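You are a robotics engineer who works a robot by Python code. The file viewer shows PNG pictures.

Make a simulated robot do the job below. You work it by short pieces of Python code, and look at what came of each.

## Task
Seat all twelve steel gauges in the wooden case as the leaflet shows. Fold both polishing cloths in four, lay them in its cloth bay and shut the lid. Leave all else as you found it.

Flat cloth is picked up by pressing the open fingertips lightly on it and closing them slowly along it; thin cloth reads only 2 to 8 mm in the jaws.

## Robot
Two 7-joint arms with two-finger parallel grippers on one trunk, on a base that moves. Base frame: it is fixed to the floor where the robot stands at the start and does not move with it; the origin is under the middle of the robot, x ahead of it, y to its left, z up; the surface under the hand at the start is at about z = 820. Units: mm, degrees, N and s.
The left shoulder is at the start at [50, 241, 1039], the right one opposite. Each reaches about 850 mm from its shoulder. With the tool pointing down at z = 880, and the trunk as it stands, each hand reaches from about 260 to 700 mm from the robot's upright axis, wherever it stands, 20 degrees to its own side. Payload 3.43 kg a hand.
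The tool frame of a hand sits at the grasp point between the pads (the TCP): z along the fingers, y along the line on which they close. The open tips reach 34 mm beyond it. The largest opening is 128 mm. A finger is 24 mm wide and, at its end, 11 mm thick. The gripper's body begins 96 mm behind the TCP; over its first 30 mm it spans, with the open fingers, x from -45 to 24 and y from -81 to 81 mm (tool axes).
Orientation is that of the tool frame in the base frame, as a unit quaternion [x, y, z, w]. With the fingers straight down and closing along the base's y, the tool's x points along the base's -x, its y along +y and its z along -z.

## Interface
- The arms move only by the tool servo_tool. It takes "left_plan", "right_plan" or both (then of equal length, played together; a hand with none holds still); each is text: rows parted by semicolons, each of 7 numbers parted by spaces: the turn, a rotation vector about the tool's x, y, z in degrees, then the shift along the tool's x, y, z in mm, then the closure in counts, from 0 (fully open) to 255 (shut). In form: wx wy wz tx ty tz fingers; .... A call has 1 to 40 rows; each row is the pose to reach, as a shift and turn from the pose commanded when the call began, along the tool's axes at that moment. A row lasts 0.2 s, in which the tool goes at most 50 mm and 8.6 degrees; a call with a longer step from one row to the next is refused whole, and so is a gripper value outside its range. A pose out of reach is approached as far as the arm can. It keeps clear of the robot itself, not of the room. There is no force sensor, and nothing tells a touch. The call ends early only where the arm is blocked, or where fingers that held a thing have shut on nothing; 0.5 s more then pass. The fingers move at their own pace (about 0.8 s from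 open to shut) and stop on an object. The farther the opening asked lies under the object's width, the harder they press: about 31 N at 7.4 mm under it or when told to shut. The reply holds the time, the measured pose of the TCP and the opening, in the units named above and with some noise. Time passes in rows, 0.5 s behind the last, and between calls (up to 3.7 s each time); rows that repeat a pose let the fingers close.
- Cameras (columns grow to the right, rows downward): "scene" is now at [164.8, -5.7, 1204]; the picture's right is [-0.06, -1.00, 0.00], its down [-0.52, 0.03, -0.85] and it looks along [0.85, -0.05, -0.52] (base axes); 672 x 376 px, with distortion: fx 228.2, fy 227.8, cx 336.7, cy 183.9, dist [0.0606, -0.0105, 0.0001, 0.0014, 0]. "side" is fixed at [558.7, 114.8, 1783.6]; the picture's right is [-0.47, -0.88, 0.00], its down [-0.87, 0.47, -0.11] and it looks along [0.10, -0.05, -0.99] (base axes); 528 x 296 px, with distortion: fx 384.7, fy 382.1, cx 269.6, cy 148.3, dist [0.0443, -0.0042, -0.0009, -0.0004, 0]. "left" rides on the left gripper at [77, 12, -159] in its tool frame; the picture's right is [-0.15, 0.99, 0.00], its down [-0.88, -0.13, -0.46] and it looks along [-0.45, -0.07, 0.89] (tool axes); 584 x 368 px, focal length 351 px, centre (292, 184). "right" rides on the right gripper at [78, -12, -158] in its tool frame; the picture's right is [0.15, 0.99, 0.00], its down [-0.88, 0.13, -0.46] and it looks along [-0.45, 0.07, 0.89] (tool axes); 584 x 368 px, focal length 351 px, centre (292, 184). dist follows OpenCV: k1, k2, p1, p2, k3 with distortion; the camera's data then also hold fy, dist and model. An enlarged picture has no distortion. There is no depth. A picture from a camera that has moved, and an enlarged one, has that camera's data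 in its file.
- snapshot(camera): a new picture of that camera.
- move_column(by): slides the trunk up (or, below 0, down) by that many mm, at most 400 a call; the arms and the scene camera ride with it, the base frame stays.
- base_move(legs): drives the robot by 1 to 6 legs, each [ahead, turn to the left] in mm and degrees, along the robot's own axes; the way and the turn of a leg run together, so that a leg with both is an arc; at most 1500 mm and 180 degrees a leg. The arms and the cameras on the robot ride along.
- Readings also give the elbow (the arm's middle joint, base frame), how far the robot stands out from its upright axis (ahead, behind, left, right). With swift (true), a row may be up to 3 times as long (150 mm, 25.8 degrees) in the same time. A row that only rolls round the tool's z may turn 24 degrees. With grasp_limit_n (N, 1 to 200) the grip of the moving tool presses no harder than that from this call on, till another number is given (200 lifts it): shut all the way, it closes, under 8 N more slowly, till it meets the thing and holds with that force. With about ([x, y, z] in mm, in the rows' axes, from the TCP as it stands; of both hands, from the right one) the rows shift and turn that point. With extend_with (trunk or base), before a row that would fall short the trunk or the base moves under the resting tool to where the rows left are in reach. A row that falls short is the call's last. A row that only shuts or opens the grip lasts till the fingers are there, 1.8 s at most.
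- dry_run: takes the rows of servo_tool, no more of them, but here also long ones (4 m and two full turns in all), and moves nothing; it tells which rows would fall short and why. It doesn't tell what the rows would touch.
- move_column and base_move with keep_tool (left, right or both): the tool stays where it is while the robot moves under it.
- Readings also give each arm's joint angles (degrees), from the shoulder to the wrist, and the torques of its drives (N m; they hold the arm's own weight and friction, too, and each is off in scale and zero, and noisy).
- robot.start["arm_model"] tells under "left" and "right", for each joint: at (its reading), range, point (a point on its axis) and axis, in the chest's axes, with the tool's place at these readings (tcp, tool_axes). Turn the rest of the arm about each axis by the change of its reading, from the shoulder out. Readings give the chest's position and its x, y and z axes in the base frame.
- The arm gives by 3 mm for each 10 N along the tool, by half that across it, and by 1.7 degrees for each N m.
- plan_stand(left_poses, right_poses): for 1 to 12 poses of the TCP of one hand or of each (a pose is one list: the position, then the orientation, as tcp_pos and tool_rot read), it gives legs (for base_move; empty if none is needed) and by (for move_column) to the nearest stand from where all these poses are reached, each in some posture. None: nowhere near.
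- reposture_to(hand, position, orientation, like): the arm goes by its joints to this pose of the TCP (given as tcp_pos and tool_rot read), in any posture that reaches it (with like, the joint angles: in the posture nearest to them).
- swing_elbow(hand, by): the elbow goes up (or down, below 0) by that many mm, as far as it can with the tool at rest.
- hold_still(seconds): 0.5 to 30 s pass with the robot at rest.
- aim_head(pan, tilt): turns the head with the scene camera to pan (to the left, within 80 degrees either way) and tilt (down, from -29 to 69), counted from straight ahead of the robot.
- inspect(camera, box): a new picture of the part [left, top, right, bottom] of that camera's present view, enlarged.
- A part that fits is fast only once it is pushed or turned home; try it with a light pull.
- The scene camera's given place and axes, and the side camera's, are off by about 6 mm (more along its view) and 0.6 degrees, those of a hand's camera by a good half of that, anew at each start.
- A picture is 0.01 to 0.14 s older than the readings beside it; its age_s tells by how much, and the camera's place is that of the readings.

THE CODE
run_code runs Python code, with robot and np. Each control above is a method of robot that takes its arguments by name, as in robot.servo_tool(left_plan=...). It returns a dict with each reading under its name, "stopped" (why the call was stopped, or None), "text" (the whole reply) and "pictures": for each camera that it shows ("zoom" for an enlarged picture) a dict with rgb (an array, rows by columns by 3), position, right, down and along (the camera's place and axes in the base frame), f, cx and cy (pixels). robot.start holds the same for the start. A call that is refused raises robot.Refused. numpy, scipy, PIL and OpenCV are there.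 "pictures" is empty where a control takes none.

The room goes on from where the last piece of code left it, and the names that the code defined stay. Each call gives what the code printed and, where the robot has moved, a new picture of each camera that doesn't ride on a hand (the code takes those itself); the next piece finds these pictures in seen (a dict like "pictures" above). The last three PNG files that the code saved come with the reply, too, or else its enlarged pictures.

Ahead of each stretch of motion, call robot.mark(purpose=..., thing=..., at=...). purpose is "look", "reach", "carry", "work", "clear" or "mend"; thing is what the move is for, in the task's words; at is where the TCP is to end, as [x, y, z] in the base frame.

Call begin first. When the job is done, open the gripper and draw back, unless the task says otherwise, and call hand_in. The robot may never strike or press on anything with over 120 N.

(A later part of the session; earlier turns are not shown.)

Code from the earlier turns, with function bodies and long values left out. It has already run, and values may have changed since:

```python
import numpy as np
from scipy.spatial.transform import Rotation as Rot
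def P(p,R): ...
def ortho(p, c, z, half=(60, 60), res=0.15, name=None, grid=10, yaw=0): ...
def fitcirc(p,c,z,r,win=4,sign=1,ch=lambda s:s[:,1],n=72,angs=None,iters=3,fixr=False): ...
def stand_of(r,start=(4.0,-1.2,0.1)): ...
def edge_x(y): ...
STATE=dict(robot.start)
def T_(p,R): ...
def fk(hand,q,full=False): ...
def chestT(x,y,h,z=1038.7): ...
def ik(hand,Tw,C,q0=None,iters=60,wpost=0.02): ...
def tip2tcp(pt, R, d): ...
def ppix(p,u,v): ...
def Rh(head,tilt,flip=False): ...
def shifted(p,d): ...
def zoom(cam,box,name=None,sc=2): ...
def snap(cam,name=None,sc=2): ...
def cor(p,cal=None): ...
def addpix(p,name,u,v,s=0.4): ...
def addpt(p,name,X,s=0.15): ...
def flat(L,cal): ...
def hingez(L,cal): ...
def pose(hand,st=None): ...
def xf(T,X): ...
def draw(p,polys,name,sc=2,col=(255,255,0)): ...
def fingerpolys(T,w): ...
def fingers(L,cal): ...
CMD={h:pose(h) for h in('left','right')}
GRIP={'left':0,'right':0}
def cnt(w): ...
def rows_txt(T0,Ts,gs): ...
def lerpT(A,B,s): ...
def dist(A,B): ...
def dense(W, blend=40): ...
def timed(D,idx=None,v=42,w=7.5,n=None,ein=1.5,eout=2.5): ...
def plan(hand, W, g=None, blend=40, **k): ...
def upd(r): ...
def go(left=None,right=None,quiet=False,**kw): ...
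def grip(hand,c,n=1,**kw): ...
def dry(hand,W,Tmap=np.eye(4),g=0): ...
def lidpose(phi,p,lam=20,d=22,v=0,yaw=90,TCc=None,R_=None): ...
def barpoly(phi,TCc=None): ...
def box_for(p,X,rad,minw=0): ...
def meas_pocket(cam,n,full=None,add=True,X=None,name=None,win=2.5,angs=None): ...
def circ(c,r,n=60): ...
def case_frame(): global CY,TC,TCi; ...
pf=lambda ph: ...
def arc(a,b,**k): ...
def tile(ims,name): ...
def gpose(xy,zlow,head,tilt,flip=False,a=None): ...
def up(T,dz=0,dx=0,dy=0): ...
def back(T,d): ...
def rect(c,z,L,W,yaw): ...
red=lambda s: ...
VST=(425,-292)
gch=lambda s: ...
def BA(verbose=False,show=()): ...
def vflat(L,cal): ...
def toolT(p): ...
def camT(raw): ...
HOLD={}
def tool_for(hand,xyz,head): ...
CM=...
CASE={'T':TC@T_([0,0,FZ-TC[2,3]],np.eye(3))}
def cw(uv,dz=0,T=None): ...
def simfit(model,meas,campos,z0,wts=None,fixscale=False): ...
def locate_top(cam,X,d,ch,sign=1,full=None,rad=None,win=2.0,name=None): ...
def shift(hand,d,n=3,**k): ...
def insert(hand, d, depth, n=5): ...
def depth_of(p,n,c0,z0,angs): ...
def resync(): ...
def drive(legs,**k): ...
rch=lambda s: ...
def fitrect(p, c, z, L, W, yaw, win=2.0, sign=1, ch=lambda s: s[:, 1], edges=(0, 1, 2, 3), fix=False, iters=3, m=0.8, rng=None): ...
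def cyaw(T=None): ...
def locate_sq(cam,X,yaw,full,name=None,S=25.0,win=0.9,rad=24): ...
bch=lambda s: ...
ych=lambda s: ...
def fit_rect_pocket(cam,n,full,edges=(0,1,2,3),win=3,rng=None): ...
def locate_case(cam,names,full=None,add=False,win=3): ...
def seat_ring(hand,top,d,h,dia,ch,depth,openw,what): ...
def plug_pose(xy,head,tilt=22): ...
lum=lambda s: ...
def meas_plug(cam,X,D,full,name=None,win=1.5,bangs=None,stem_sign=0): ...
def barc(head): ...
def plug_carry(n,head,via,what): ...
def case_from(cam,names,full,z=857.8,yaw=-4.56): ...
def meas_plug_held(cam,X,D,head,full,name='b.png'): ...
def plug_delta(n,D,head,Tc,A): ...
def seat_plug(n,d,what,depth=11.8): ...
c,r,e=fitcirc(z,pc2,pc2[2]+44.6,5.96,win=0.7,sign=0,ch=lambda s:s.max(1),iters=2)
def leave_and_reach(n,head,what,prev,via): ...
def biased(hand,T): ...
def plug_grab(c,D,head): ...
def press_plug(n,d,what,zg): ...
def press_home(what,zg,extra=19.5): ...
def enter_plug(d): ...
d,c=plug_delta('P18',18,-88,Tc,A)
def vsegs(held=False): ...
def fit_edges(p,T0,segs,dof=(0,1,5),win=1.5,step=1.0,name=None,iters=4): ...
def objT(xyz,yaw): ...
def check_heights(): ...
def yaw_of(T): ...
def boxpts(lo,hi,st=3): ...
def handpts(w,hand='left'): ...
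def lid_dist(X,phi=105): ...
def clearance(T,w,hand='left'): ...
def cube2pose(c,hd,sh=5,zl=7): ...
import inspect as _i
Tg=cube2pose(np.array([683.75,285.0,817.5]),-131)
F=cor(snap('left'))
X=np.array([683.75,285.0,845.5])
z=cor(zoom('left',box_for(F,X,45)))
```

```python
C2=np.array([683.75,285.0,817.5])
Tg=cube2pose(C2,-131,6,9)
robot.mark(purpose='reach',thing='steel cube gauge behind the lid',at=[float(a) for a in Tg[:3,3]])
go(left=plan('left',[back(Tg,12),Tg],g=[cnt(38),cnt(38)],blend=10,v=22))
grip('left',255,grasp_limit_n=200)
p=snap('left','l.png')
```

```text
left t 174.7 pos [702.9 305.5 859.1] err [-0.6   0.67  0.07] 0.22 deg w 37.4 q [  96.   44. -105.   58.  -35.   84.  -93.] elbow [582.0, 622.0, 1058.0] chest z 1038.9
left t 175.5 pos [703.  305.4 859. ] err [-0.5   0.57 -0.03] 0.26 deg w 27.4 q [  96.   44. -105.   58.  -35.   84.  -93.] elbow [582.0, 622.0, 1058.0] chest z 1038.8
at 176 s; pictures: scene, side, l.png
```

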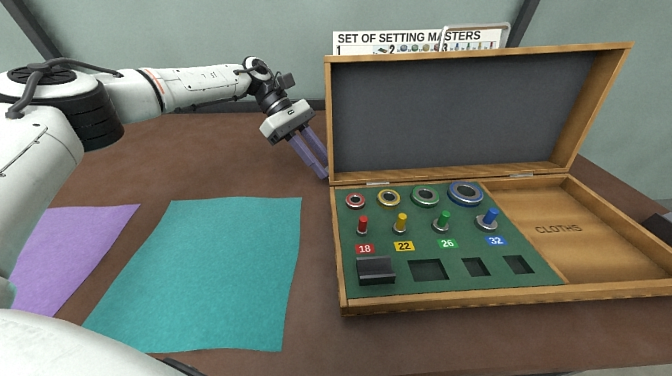

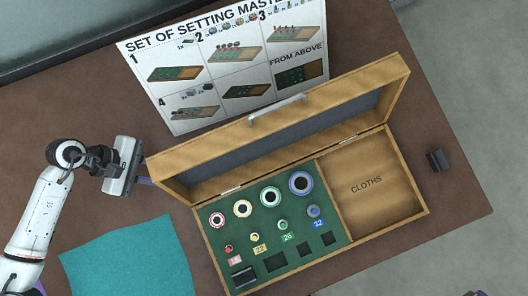

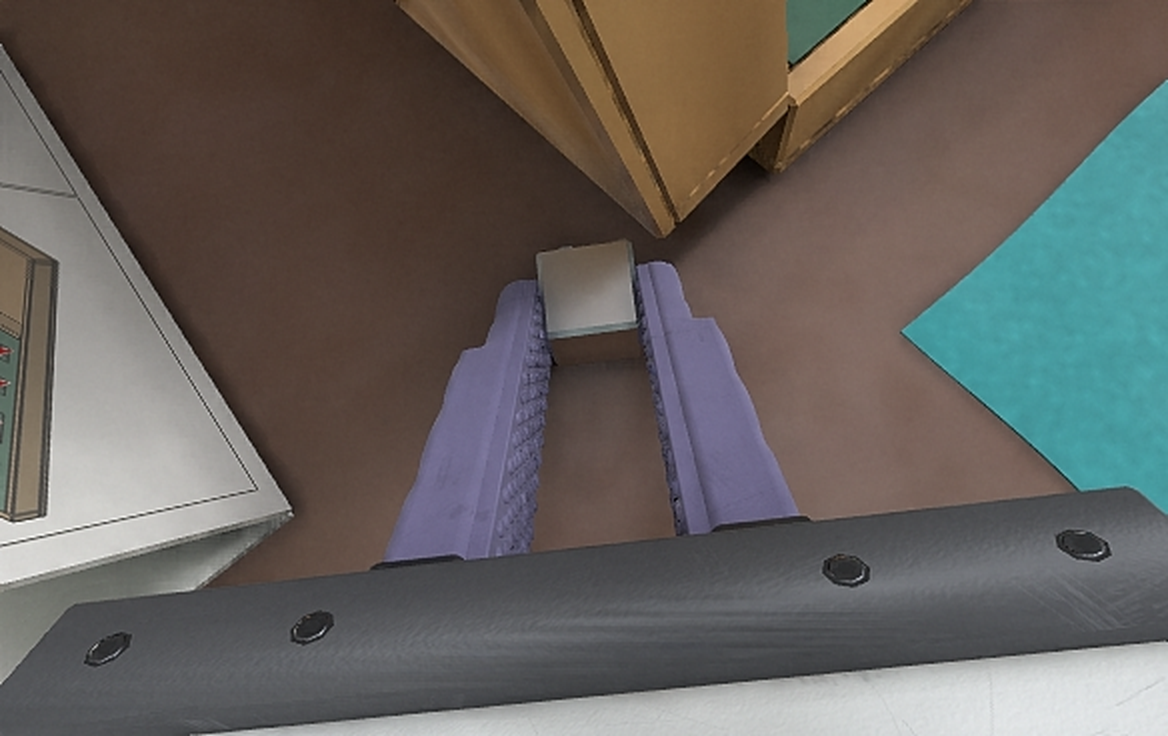

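```python
def csegs():
    h=12.5; S=[((-11,-h,28),(11,-h,28)),((-11,h,28),(11,h,28)),((h,-11,28),(h,11,28)),((-h,-11,28),(-h,11,28))]
    return S
F=cor(snap('left')); z=cor(zoom('left',box_for(F,C2+[0,0,28],24)))
To,e=fit_edges(z,objT(C2,-131),csegs(),dof=(0,1,2,5),win=0.9,name='a.png')
To,e=fit_edges(z,objT(C2,-131),csegs(),dof=(0,1,5),win=0.9,name='a.png')
HOLD['left']=np.linalg.inv(pose('left'))@To
print(HOLD['left'])
hd=cyaw()-90
Tcb=tool_for('left',cw(CM['Cb'],7),hd)
T0=CMD['left']; dv=np.array([np.cos(np.radians(49)),np.sin(np.radians(49))])
W=[up(T0,8,6*dv[0],6*dv[1]),up(T0,16,45*dv[0],45*dv[1]), tool_for('left',[640,385,900],-122), tool_for('left',[500,345,925],-105),up(Tcb,55),Tcb]
pl=plan('left',W,blend=[5,25,70,70,35])
def cube_clear(T):
    pts=xf(T@HOLD['left'],[[a,b,c] for a in(-14,14) for b in(-14,14) for c in(0,28)]); return round(float(lid_dist(pts).min()),1)
for T in pl[0]: print(np.round(T[:3,3]),np.round((T@HOLD['left'])[:3,3]),clearance(T,28,'left'),cube_clear(T))
print(dry('left',pl[0],g=255))
```

```text
fit [683.88 284.78 817.57] ypr [-131.13    0.      0.  ] e 0.017 n 87/88
fit [683.86 284.76 817.5 ] ypr [-131.14    0.      0.  ] e 0.017 n 87/88
[[ 0.7   0.    0.71 -9.67]
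 [ 0.   -1.   -0.    0.95]
 [ 0.71  0.   -0.7  49.2 ]
 [ 0.    0.    0.    1.  ]]
[710. 312. 868.] [691. 292. 826.] {'finger': 12.7, 'body': 80.5, 'cam': 38.5} 8.6
[725. 342. 880.] [706. 321. 838.] {'finger': 42.4, 'body': 110.5, 'cam': 70.4} 34.0
[702. 367. 902.] [684. 345. 860.] {'finger': 44.0, 'body': 113.5, 'cam': 89.2} 36.5
[675. 387. 923.] [658. 364. 881.] {'finger': 53.2, 'body': 116.3, 'cam': 110.3} 52.0
[640. 397. 940.] [625. 373. 898.] {'finger': 60.4, 'body': 120.8, 'cam': 122.4} 58.2
[601. 394. 951.] [588. 369. 909.] {'finger': 60.8, 'body': 121.6, 'cam': 133.7} 61.1
[562. 385. 957.] [551. 359. 916.] {'finger': 73.8, 'body': 117.8, 'cam': 148.4} 77.1
[526. 367. 962.] [517. 340. 921.] {'finger': 92.5, 'body': 117.6, 'cam': 164.4} 99.3
[497. 339. 965.] [490. 312. 923.] {'finger': 109.0, 'body': 117.1, 'cam': 176.2} 118.4
[477. 304. 965.] [470. 277. 923.] {'finger': 120.6, 'body': 116.4, 'cam': 180.3} 133.5
[460. 268. 964.] [454. 240. 923.] {'finger': 133.9, 'body': 117.8, 'cam': 186.6} 146.3
[443. 231. 963.] [438. 203. 922.] {'finger': 147.4, 'body': 127.1, 'cam': 200.3} 159.1
[426. 194. 962.] [422. 166. 921.] {'finger': 160.9, 'body': 142.6, 'cam': 215.2} 171.9
[410. 158. 961.] [406. 130. 920.] {'finger': 174.3, 'body': 157.9, 'cam': 230.0} 184.6
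[398. 133. 938.] [395. 105. 897.] {'finger': 177.4, 'body': 162.2, 'cam': 234.0} 187.6
[398. 133. 914.] [395. 105. 873.] {'finger': 171.2, 'body': 156.1, 'cam': 227.8} 184.4
[398. 133. 906.] [395. 105. 865.] {'finger': 169.2, 'body': 154.0, 'cam': 225.8} 184.0
every row is in reach
at 176 s; pictures: scene, side, a.png
```

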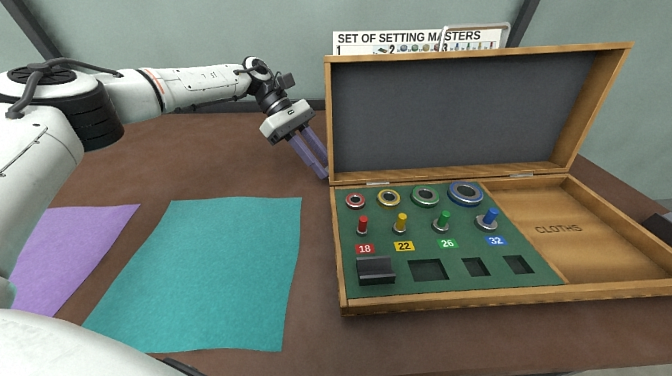

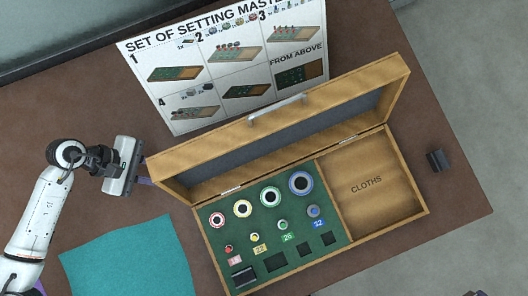

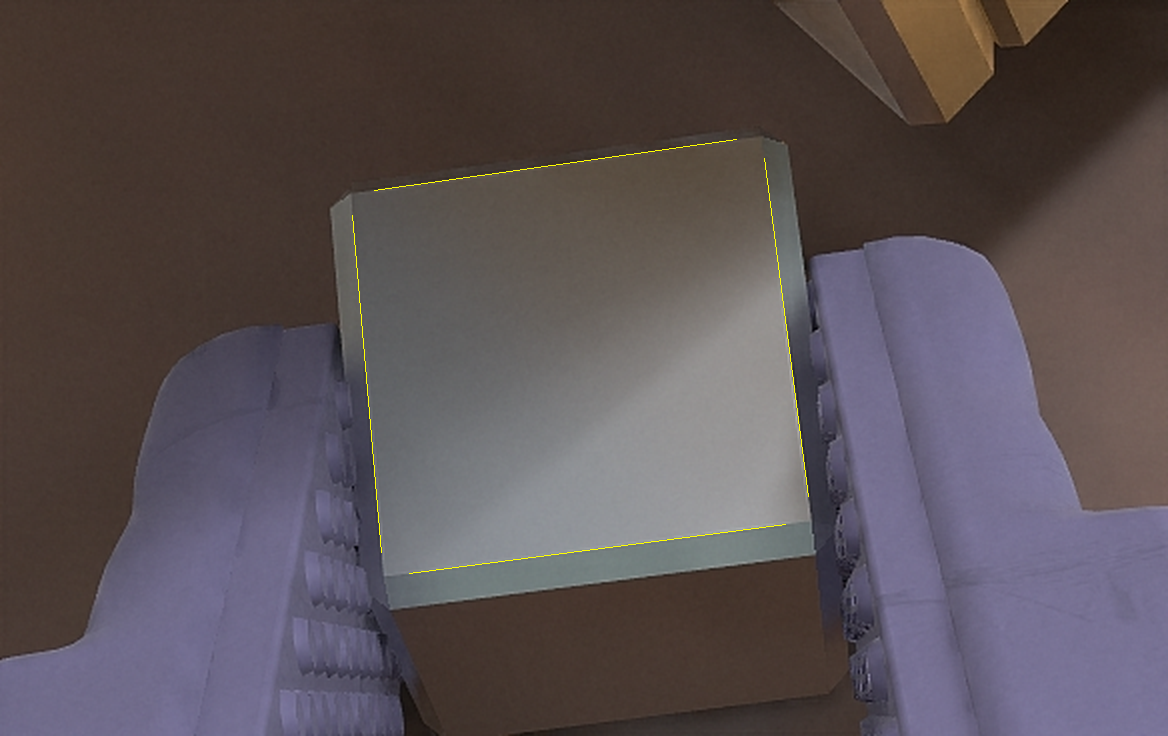

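```python
print(CMD['right'], yaw_of(CMD['right']@HOLD['right']), (CMD['right']@HOLD['right'])[:3,3], STATE['right_joint angles'],STATE['right_elbow'])
Tca=tool_for('right',cw(CM['Ca'],7),cyaw()+90); print(Tca)
WR=[up(Tca,55,-30,-25),Tca]
pr=plan('right',[up(Tca,50),Tca],blend=[35])
print(len(pr[0]),len(pl[0]))
print(dry('right',pr[0],g=255))
C=chestT(109.8,388.4,-31.3); q=np.array(STATE['right_joint angles'])
for T in pr[0]:
    q,e,el,wr=ik('right',T,C,q); print(np.round(T[:3,3]),np.round((T@HOLD['right'])[:3,3]),np.round(q),round(e,1),np.round(el),np.round(wr))
```

```text
[[   0.92    0.09    0.38  154.  ]
 [   0.09   -1.      0.03 -148.8 ]
 [   0.38    0.     -0.93  999.9 ]
 [   0.      0.      0.      1.  ]] 5.414147777009957 [ 163.05 -148.24  949.81] [144.9, 99.1, -100.9, 114.5, -71.2, 111.1, -12.2] [-145.0, -100.0, 1012.0]
[[  0.07   1.     0.03 389.49]
 [  0.92  -0.08   0.37  32.52]
 [  0.37   0.    -0.93 914.71]
 [  0.     0.     0.     1.  ]]
14 17
every row is in reach
[ 161. -143.  999.] [ 170. -142.  949.] [117.  98. -77. 115. -68. 106. -15.] 0.0 [-155.  -95. 1031.] [  73. -154. 1217.]
[ 181. -128.  996.] [ 189. -126.  946.] [105.  96. -68. 116. -66. 103. -18.] 0.0 [-147. -101. 1042.] [  94. -150. 1215.]
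[ 202. -112.  993.] [ 210. -109.  943.] [100.  92. -64. 116. -64. 101. -22.] 0.0 [-131. -111. 1048.] [ 119. -144. 1211.]
[223. -96. 990.] [231. -92. 940.] [ 98.  88. -64. 116. -63. 101. -25.] 0.0 [-111. -121. 1051.] [ 145. -138. 1208.]
[244. -79. 986.] [251. -74. 936.] [100.  84. -67. 115. -62. 100. -28.] 0.0 [ -89. -131. 1055.] [ 172. -131. 1205.]
[265. -63. 983.] [272. -57. 933.] [102.  79. -71. 114. -62.  98. -32.] 0.0 [ -65. -139. 1062.] [ 200. -123. 1202.]
[286. -47. 980.] [292. -40. 930.] [105.  74. -77. 112. -60.  97. -36.] 0.0 [ -41. -145. 1071.] [ 229. -115. 1199.]
[307. -31. 977.] [312. -23. 927.] [108.  69. -81. 110. -59.  95. -41.] 0.0 [ -15. -148. 1081.] [ 260. -105. 1196.]
[329. -14. 974.] [333.  -6. 924.] [110.  64. -85. 107. -58.  94. -46.] 0.0 [  12. -149. 1092.] [ 291.  -94. 1193.]
[350.   2. 971.] [353.  10. 921.] [110.  58. -88. 104. -57.  93. -52.] 0.0 [  42. -147. 1103.] [ 322.  -82. 1189.]
[371.  18. 967.] [373.  27. 917.] [111.  52. -91. 100. -55.  92. -58.] 0.0 [  72. -142. 1112.] [ 354.  -69. 1186.]
[389.  32. 947.] [390.  41. 896.] [109.  47. -92.  98. -56.  90. -64.] 0.0 [  97. -138. 1110.] [ 382.  -56. 1165.]
[389.  33. 923.] [390.  41. 872.] [106.  48. -93.  99. -58.  88. -64.] 0.0 [  97. -140. 1100.] [ 382.  -56. 1141.]
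[389.  33. 915.] [390.  41. 865.] [105.  48. -93. 100. -59.  87. -64.] 0.0 [  97. -141. 1095.] [ 382.  -56. 1134.]
at 176 s; pictures: scene, side
```

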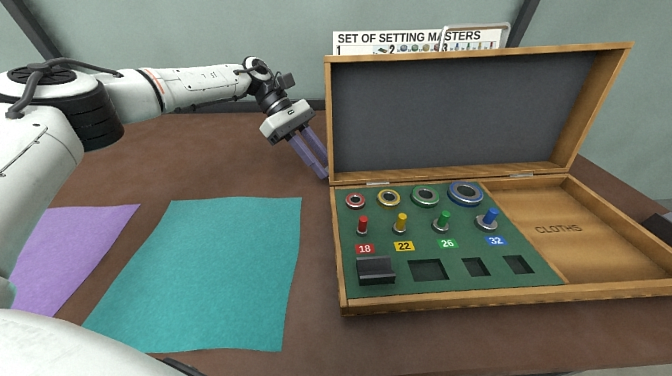

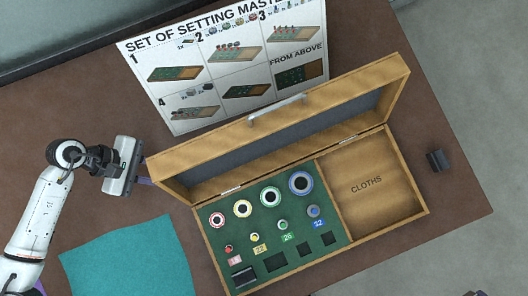

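```python
robot.mark(purpose='carry',thing='steel cube gauge to its square pocket',at=[float(a) for a in Tcb[:3,3]])
go(left=pl)
F=cor(snap('left','l.png'))
```

```text
left t 179.3 pos [398.  133.7 906.2] err [-0.37  0.52  0.1 ] 0.37 deg w 27.4 q [ 117.   28. -109.  128. -112.   36.   55.] elbow [560.0, 547.0, 1163.0] chest z 1038.5
at 179 s; pictures: scene, side, l.png
```

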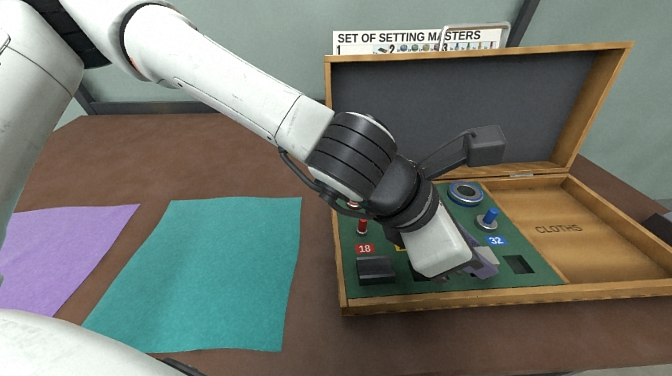

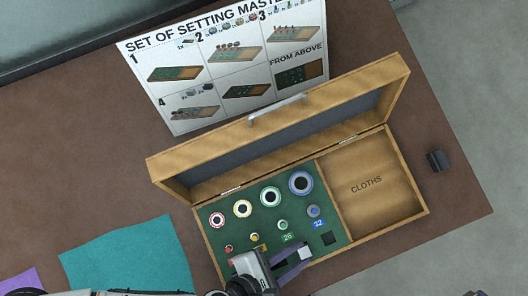

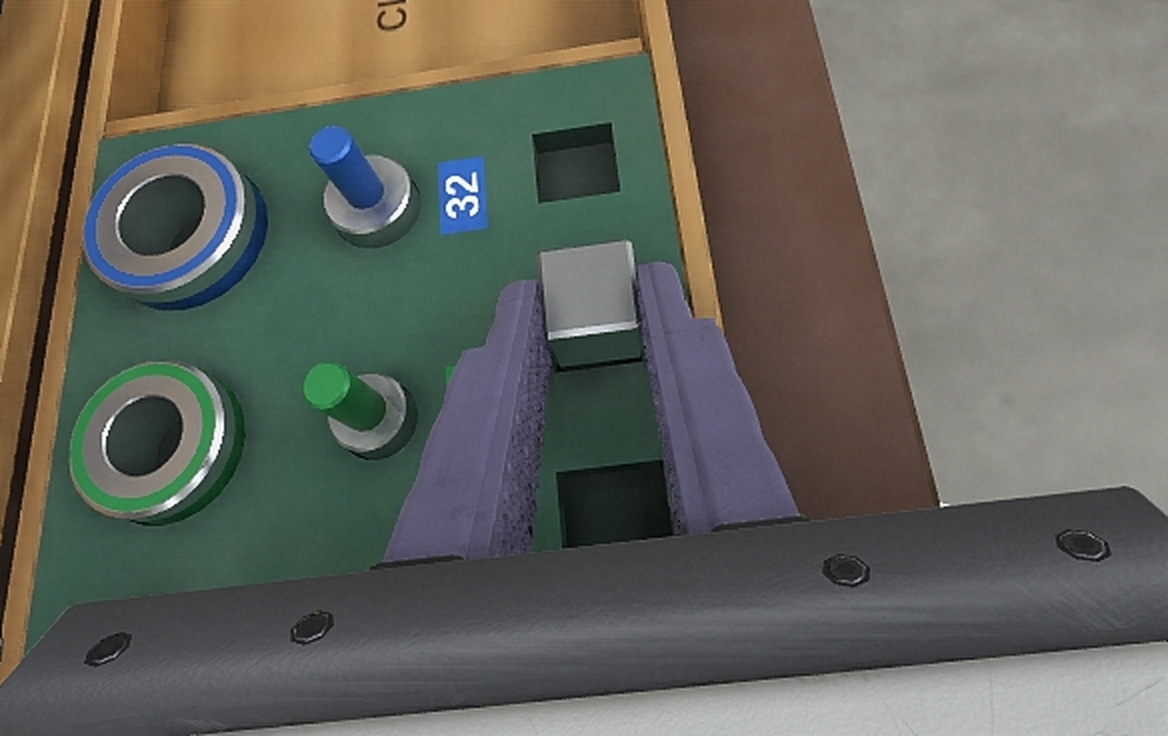

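```python
To=pose('left')@HOLD['left']
z=cor(zoom('left',box_for(F,To[:3,3]+[0,0,20],30)))
To2,e=fit_edges(z,To,csegs(),dof=(0,1,5),win=0.8)
Tc=case_from('left',['Ca'],F,z=857.6)
print(Tc[:3,3])
mouth=cw(CM['Cb'],0,Tc); d=mouth-To2[:3,3]; print('d',d,'yaw',yaw_of(To2),cyaw(Tc)-90)
draw(z,[xf(To2,[a,b]) for a,b in csegs()]+[rect(mouth,857.6,29.6,29.6,cyaw(Tc))],'a.png')
```

```text
fit [395.16 105.95 864.84] ypr [-94.57  -0.29  -0.16] e 0.038 n 67/88
   Ca [389.93  40.54] yaw -4.56 L 29.48 W 29.46 e 0.02 off [-0.34 -0.87]
[588.15  36.87 857.6 ]
d [-0.19 -1.62 -7.24] yaw -94.56740596404079 -94.56
at 179 s; pictures: a.png
```

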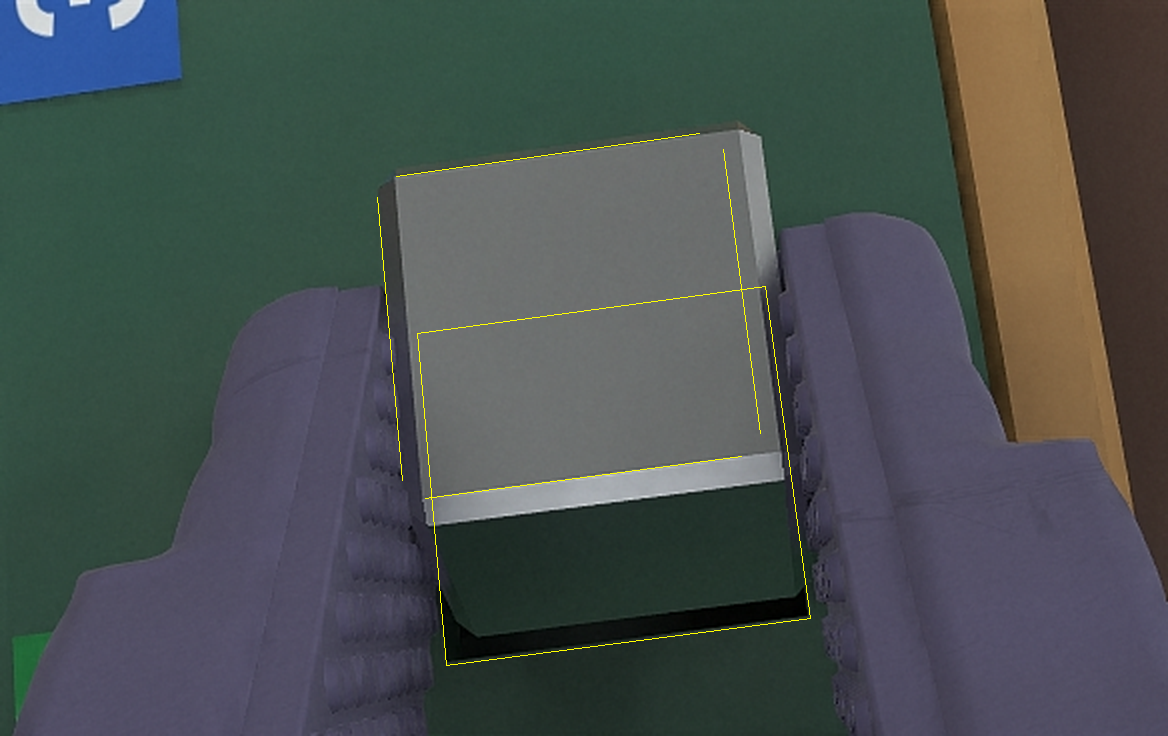

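```python
To2,e=fit_edges(z,To2@T_([0,-1.45,0],np.eye(3)),csegs(),dof=(0,1,5),win=0.5)
d=mouth-To2[:3,3]; print('d',d,'yaw',yaw_of(To2),cyaw(Tc)-90)
draw(z,[xf(To2,[a,b]) for a,b in csegs()]+[rect(mouth,857.6,29.6,29.6,cyaw(Tc))]+[xf(To2,[[-14,-14,1.5],[-14,14,1.5]])],'a.png')
print(np.linalg.inv(pose('left'))@To2)
```

```text
fit [393.88 106.07 864.85] ypr [-94.64  -0.29  -0.16] e 0.019 n 88/88
d [ 1.08 -1.74 -7.25] yaw -94.63672384445756 -94.56
[[  0.7    0.     0.71 -10.01]
 [  0.    -1.    -0.     1.84]
 [  0.71   0.    -0.7   48.86]
 [  0.     0.     0.     1.  ]]
at 179 s; pictures: a.png
```

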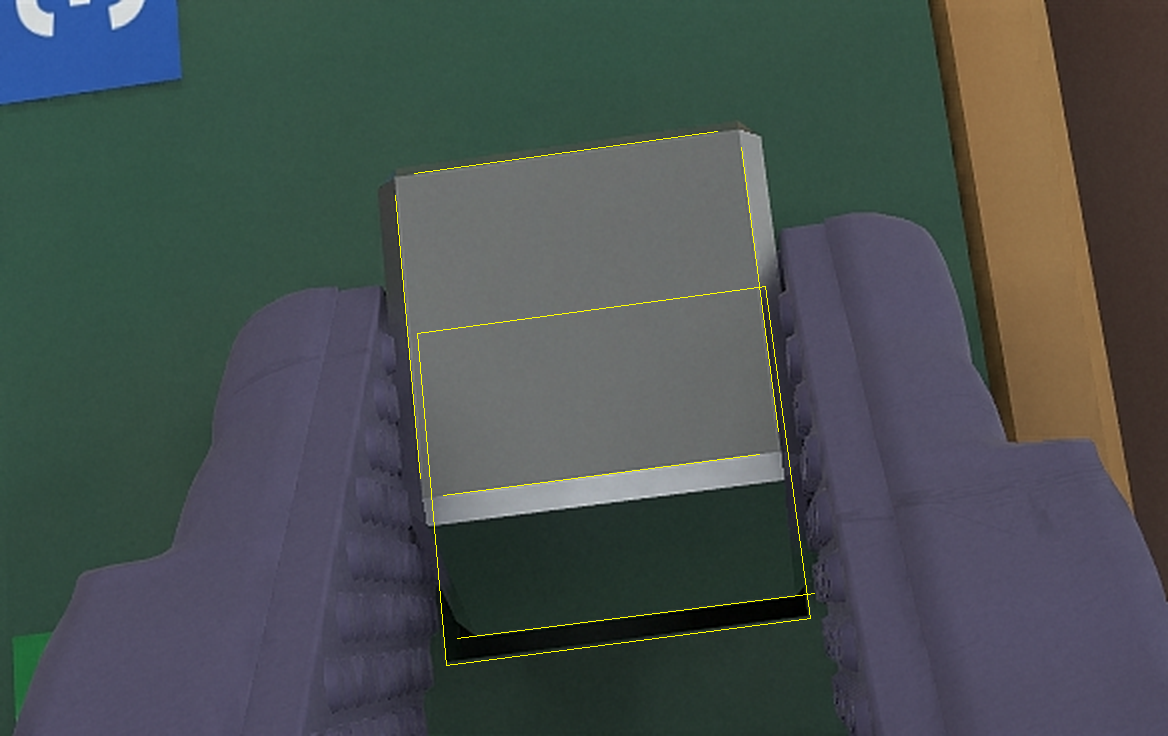

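```python
insert('left',d,6.3,n=4)
F=cor(snap('left')); z=cor(zoom('left',box_for(F,mouth+[0,0,10],30),'a.png'))
To3,e=fit_edges(z,pose('left')@np.linalg.inv(CMD['left'])@CMD['left']@(np.linalg.inv(pose('left'))@objT(mouth-[0,0,6.3],-94.6)),csegs(),dof=(0,1,2,5),win=0.5)
print(np.linalg.inv(pose('left'))@To3)
```

```text
left t 180.4 pos [399.3 131.7 892.4] err [-0.15  0.25 -0.15] 0.26 deg w 27.4 q [ 116.   27. -110.  128. -116.   36.   57.] elbow [562.0, 541.0, 1156.0] chest z 1038.2
fit [395.21 103.89 850.9 ] ypr [-94.59   0.     0.  ] e 0.014 n 88/88
[[ 0.7   0.    0.71 -9.92]
 [ 0.   -1.    0.    1.86]
 [ 0.71  0.   -0.7  49.09]
 [ 0.    0.    0.    1.  ]]
at 180 s; pictures: scene, side, a.png
```

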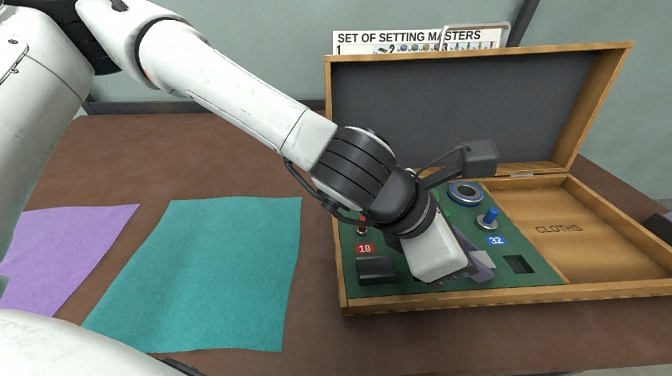

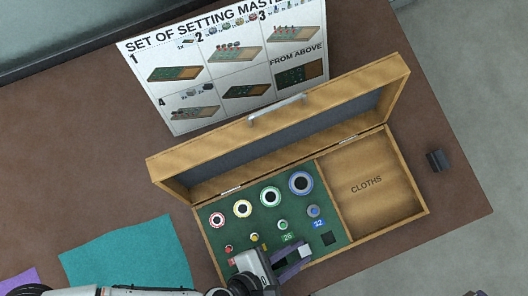

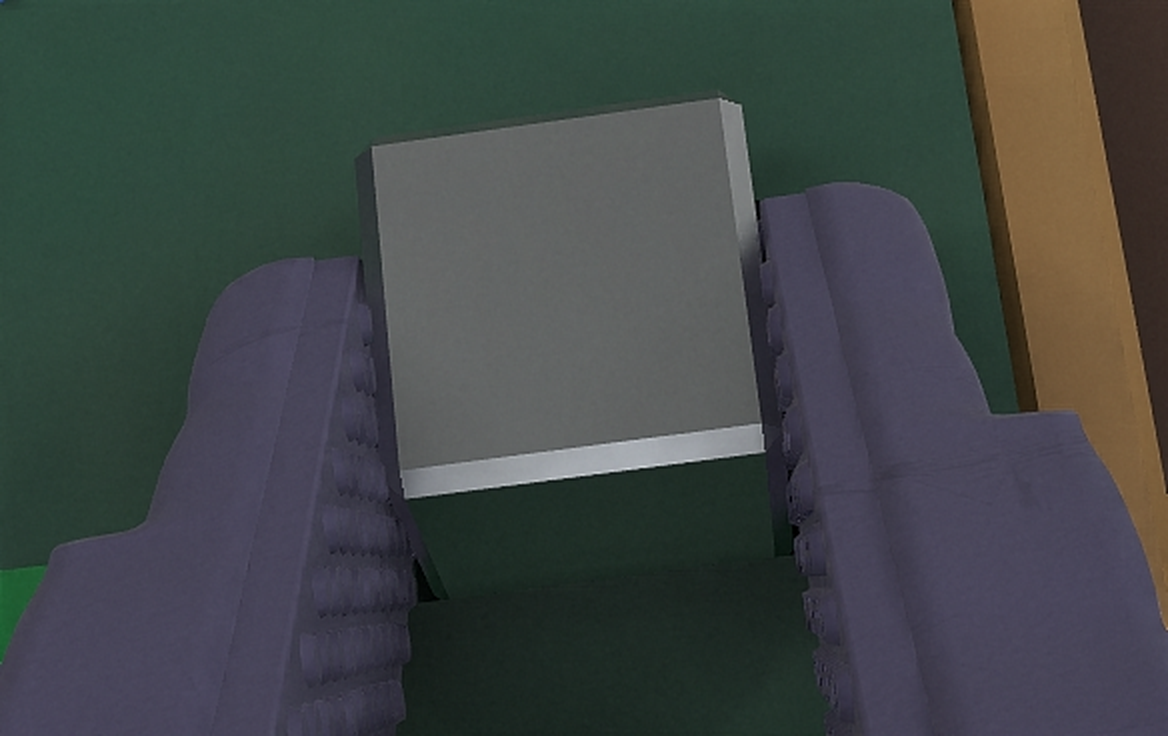

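```python
robot.mark(purpose='clear',thing='steel cube gauge in its pocket',at=[float(a) for a in CMD['left'][:3,3]])
grip('left',cnt(38))
F=cor(snap('left')); z=cor(zoom('left',box_for(F,mouth+[0,0,10],30)))
To4,e=fit_edges(z,objT(To3[:3,3]*[1,1,0]+[0,0,845.6],-94.6),csegs(),dof=(0,1,2,5),win=0.6,name='a.png')
```

```text
left t 181.2 pos [399.2 131.5 892.5] err [-0.25  0.05 -0.05] 0.37 deg w 38.5 q [ 116.   27. -110.  128. -116.   36.   57.] elbow [562.0, 541.0, 1156.0] chest z 1038.2
fit [395.12 103.76 845.33] ypr [-94.66   0.     0.  ] e 0.015 n 88/88
at 181 s; pictures: scene, side, a.png
```

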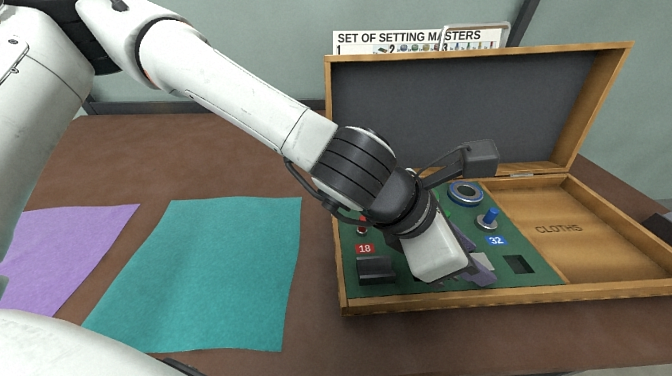

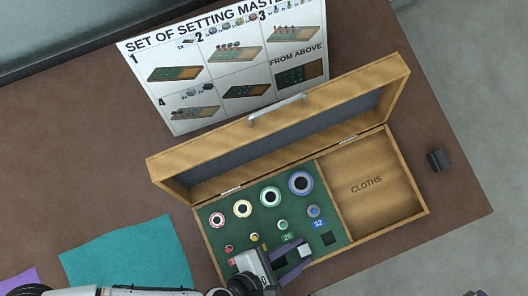

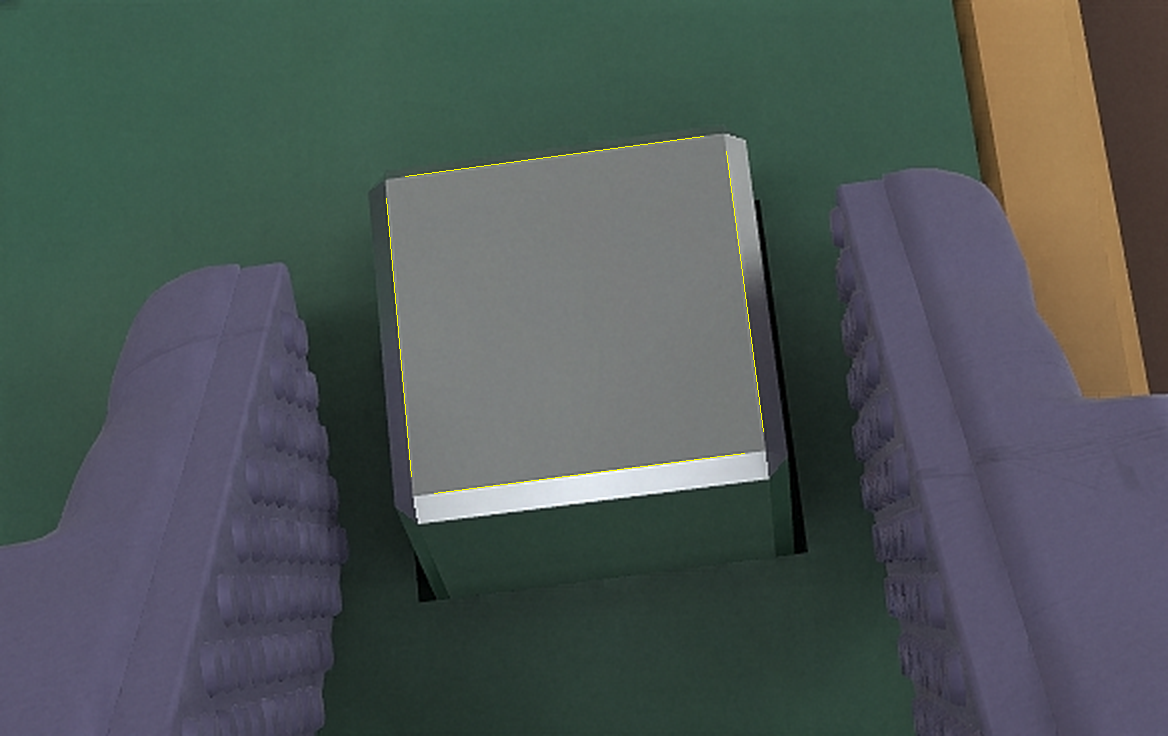

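```python
CASE['T']=T_([590.4,39.7,858.2],Rot.from_euler('z',-4.56,degrees=True))
Tca=tool_for('right',cw(CM['Ca'],7),cyaw()+90)
pr=plan('right',[up(Tca,50),Tca],blend=[35])
Tpark=T_([490,420,1000],Rh(-115,20,True))
pl=plan('left',[up(back(CMD['left'],25),35),Tpark],g=[cnt(38),cnt(45)],blend=[30])
print(dry('left',pl[0]),dry('right',pr[0],g=255),len(pl[0]),len(pr[0]))
robot.mark(purpose='carry',thing='second steel cube gauge to its square pocket',at=[float(a) for a in Tca[:3,3]])
go(left=pl,right=pr)
F=cor(snap('right','r.png'))
```

```text
every row is in reach every row is in reach 11 14
left t 184.6 pos [489.9 420.8 999.9] err [-0.1  0.8 -0.1] 0.35 deg w 45.4 q [ 135.   72. -100.  125.  -50.   90.  -25.] elbow [497.0, 775.0, 1116.0] chest z 1038.5
right t 184.6 pos [391.7  34.4 914.9] err [ 0.3  -0.09 -0.41] 0.22 deg w 27.4 q [ 116.   46. -108.   99.  -52.   81.  -69.] elbow [95.0, -130.0, 1134.0] chest z 1038.5
at 185 s; pictures: scene, side, r.png
```

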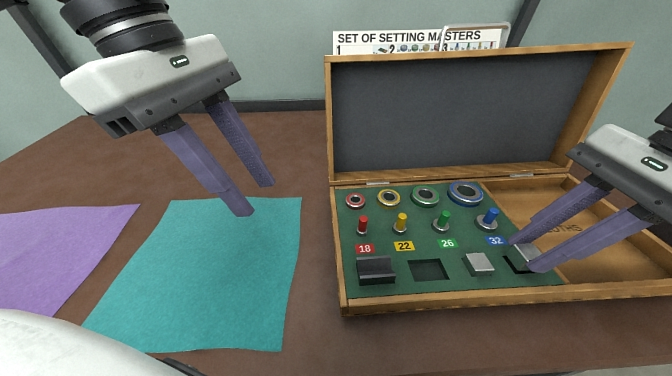

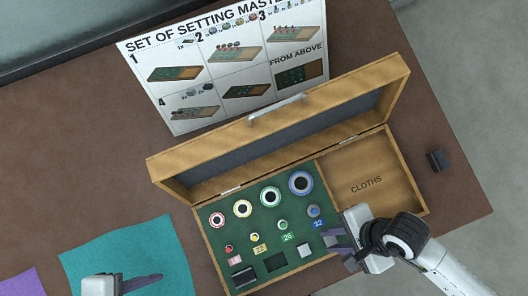

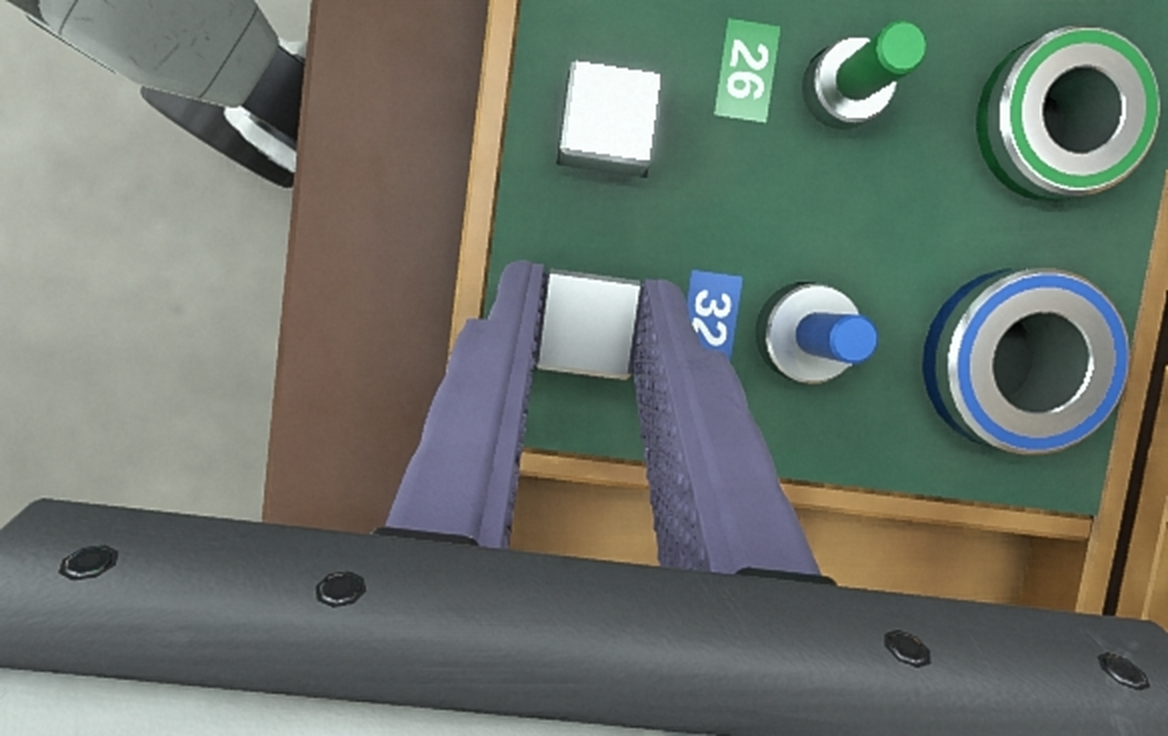

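```python
off2=(To4[:3,3]-mouth)*[1,1,0]; print(off2)
To=pose('right')@HOLD['right']
z=cor(zoom('right',box_for(F,To[:3,3]+[0,0,28],22)))
To2,e=fit_edges(z,To,csegs(),dof=(0,1,2,5),win=0.7,name='a.png')
Xc=cw(CM['Cb'],-12)+off2
z2=cor(zoom('right',box_for(F,Xc+[0,0,20],24)))
Tr,e=fit_edges(z2,objT(Xc,85.4),csegs(),dof=(0,1,2,5),win=0.9,name='b.png'); print('cube2 off',Tr[:3,3]-Xc)
X=cw(CM['P32'],36.5); z3=cor(zoom('right',box_for(F,X,20)))
c,r,e=fitcirc(z3,X,X[2],5.95,win=1.5,sign=1,ch=bch); print('plug',c-X,2*r,e); draw(z3,[circ(c,c[2],r)],'c.png')
```

```text
[ 0.16 -0.57 -0.  ]
fit [392.06  43.59 865.16] ypr [85.44  0.05  0.16] e 0.019 n 88/88
fit [396.9  106.55 846.77] ypr [85.35  0.    0.  ] e 0.023 n 88/88
cube2 off [-0.47 -0.04  0.57]
plug [ 0.36 -0.5   0.  ] 8.955595912558142 0.45804965519792207
Traceback (most recent call last):
  File "code109", line 9, in <module>
    c,r,e=fitcirc(z3,X,X[2],5.95,win=1.5,sign=1,ch=bch); print('plug',c-X,2*r,e); draw(z3,[circ(c,c[2],r)],'c.png')
                                                                                           ~~~~^^^^^^^^^^
  File "code24", line 15, in circ
    def circ(c,r,n=60): a=np.linspace(0,2*np.pi,n); return np.array(c)+r*np.stack([np.cos(a),np.sin(a),0*a],1)
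                          ~~~~~~~~~~~^^^^^^^^^^^^^
TypeError: 'numpy.float64' object cannot be interpreted as an integer
at 185 s; pictures: a.png, b.png
```

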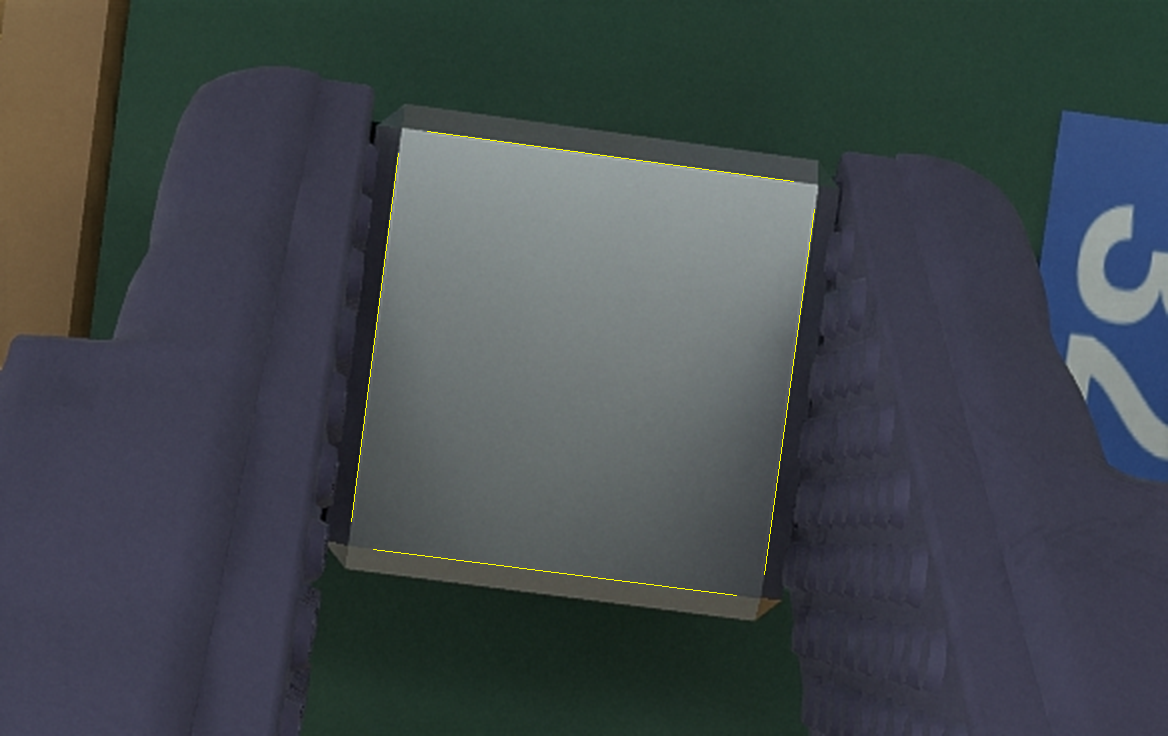

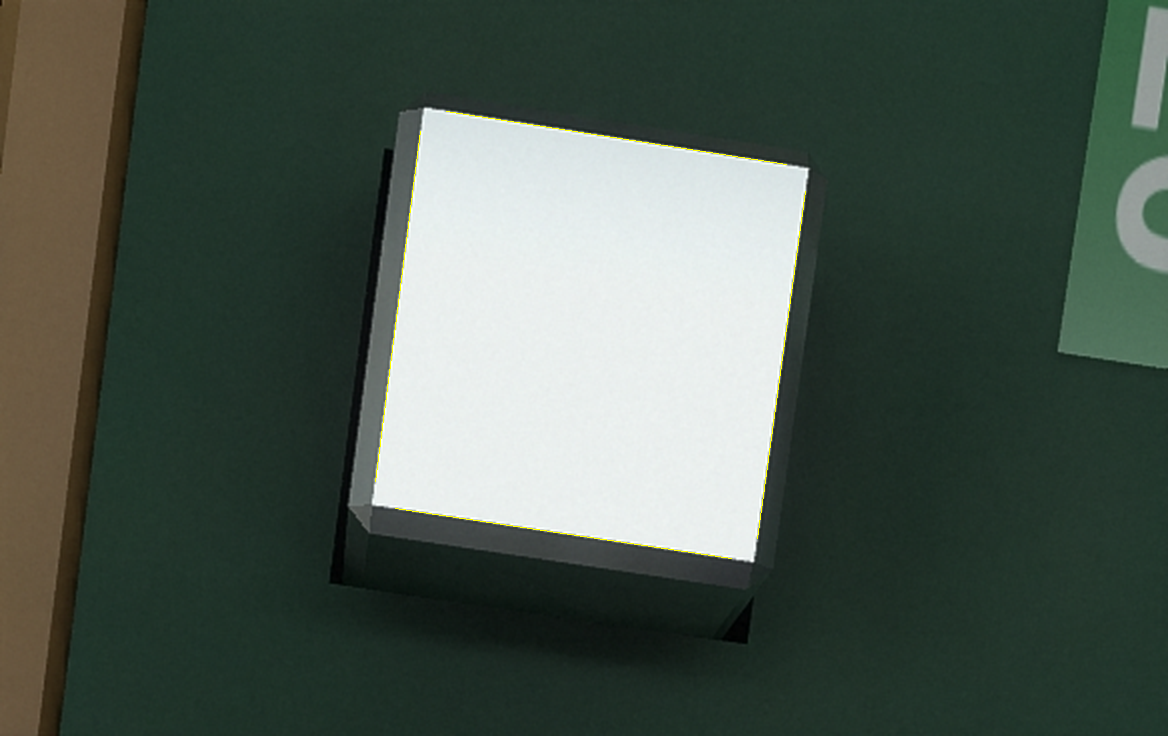

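```python
mouth=cw(CM['Ca'])+[-0.45,0.1,0]; d=mouth-To2[:3,3]; print(d)
H0=np.linalg.inv(pose('right'))@To2
insert('right',d,11.0,n=5)
F=cor(snap('right')); z=cor(zoom('right',box_for(F,mouth+[0,0,16],24)))
To3,e=fit_edges(z,pose('right')@H0,csegs(),dof=(0,1,2,5),win=0.7,name='a.png')
print((np.linalg.inv(pose('right'))@To3)[:3,3]-H0[:3,3])
```

```text
[-0.32 -0.12 -6.96]
right t 186.0 pos [391.1  34.6 896.4] err [ 0.02  0.23 -0.95] 0.22 deg w 27.4 q [ 114.   47. -109.  100.  -53.   79.  -69.] elbow [95.0, -132.0, 1126.0] chest z 1038.5
fit [391.36  43.74 846.71] ypr [85.41  0.05  0.16] e 0.009 n 88/88
[-0.04 -0.09 -0.07]
at 186 s; pictures: scene, side, a.png
```

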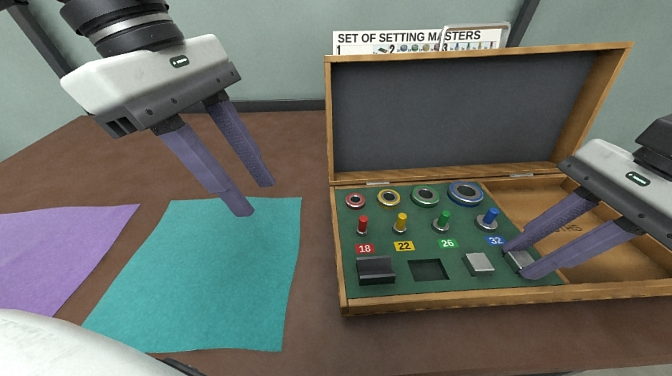

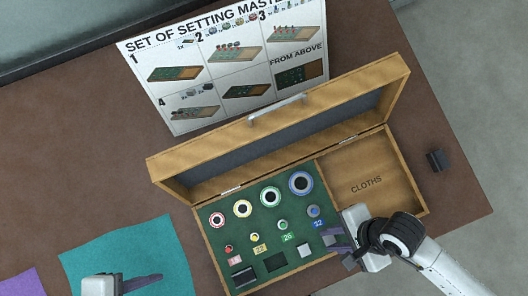

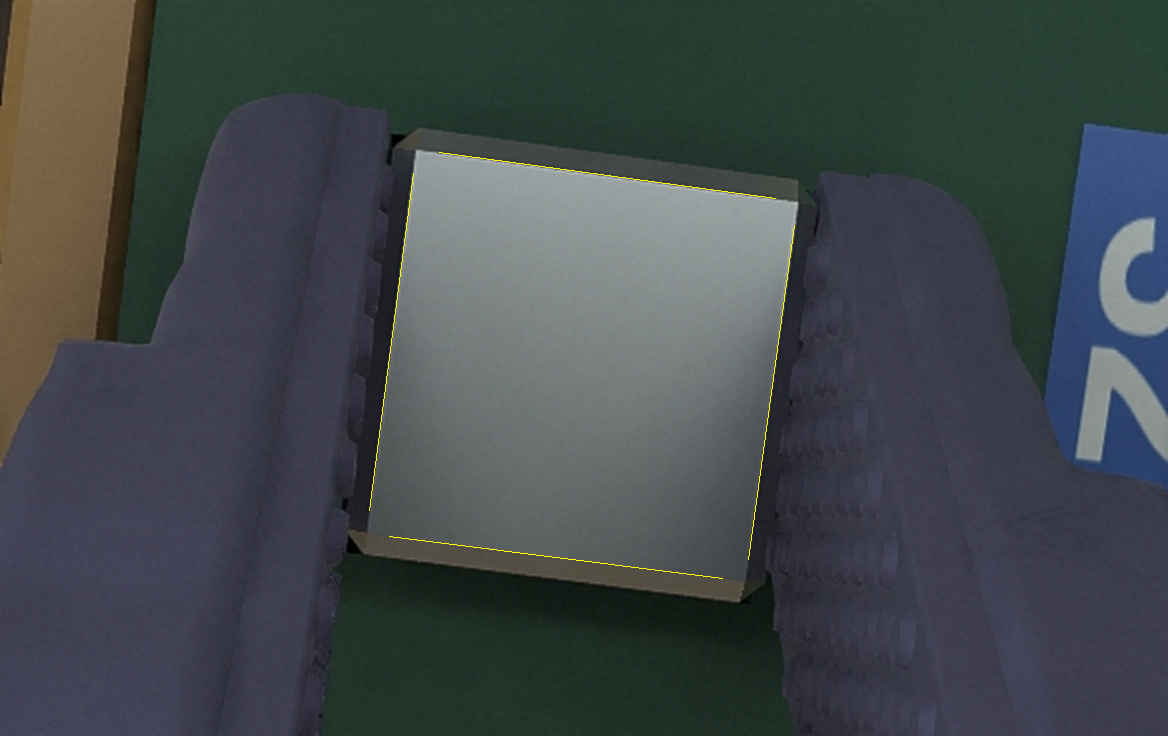

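```python
print(VST)
Tv=gpose(np.array([425,-292.]),818.7+16.5,-5,28,True)
Th=up(back(Tv,18),25)
robot.mark(purpose='clear',thing='second steel cube gauge in its pocket',at=[float(a) for a in up(CMD['right'],40)[:3,3]])
grip('right',cnt(39))
pr=plan('right',[up(CMD['right'],50),up(Th,55,0,15),Th],g=[cnt(39),cnt(54),cnt(54)],blend=[35,45])
print(dry('right',pr[0]))
for T in pr[0]: print(np.round(T[:3,3]),end=' ')
robot.mark(purpose='reach',thing='second steel V-block gauge',at=[float(a) for a in Tv[:3,3]])
go(right=pr)
F=cor(snap('right','r.png'))
```

```text
(425, -292)
right t 186.7 pos [391.1  34.6 896.4] err [ 0.02  0.23 -0.95] 0.22 deg w 39.2 q [ 114.   47. -109.  100.  -53.   79.  -69.] elbow [95.0, -132.0, 1126.0] chest z 1038.5
every row is in reach
[391.  34. 911.] [392.  23. 943.] [393.  -2. 950.] [394. -27. 951.] [395. -53. 953.] [396. -78. 954.] [ 398. -103.  956.] [ 399. -128.  958.] [ 400. -154.  959.] [ 401. -179.  961.] [ 402. -204.  962.] [ 403. -229.  964.] [ 405. -255.  963.] [ 406. -281.  943.] [ 406. -288.  920.] [ 406. -290.  912.] right t 190.3 pos [ 405.6 -290.4  911.7] err [-0.01 -0.1  -0.05] 0.31 deg w 53.3 q [ 118.   59. -118.   70.  -66.   65.  -21.] elbow [28.0, -144.0, 1111.0] chest z 1038.3
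at 190 s; pictures: scene, side, r.png
```

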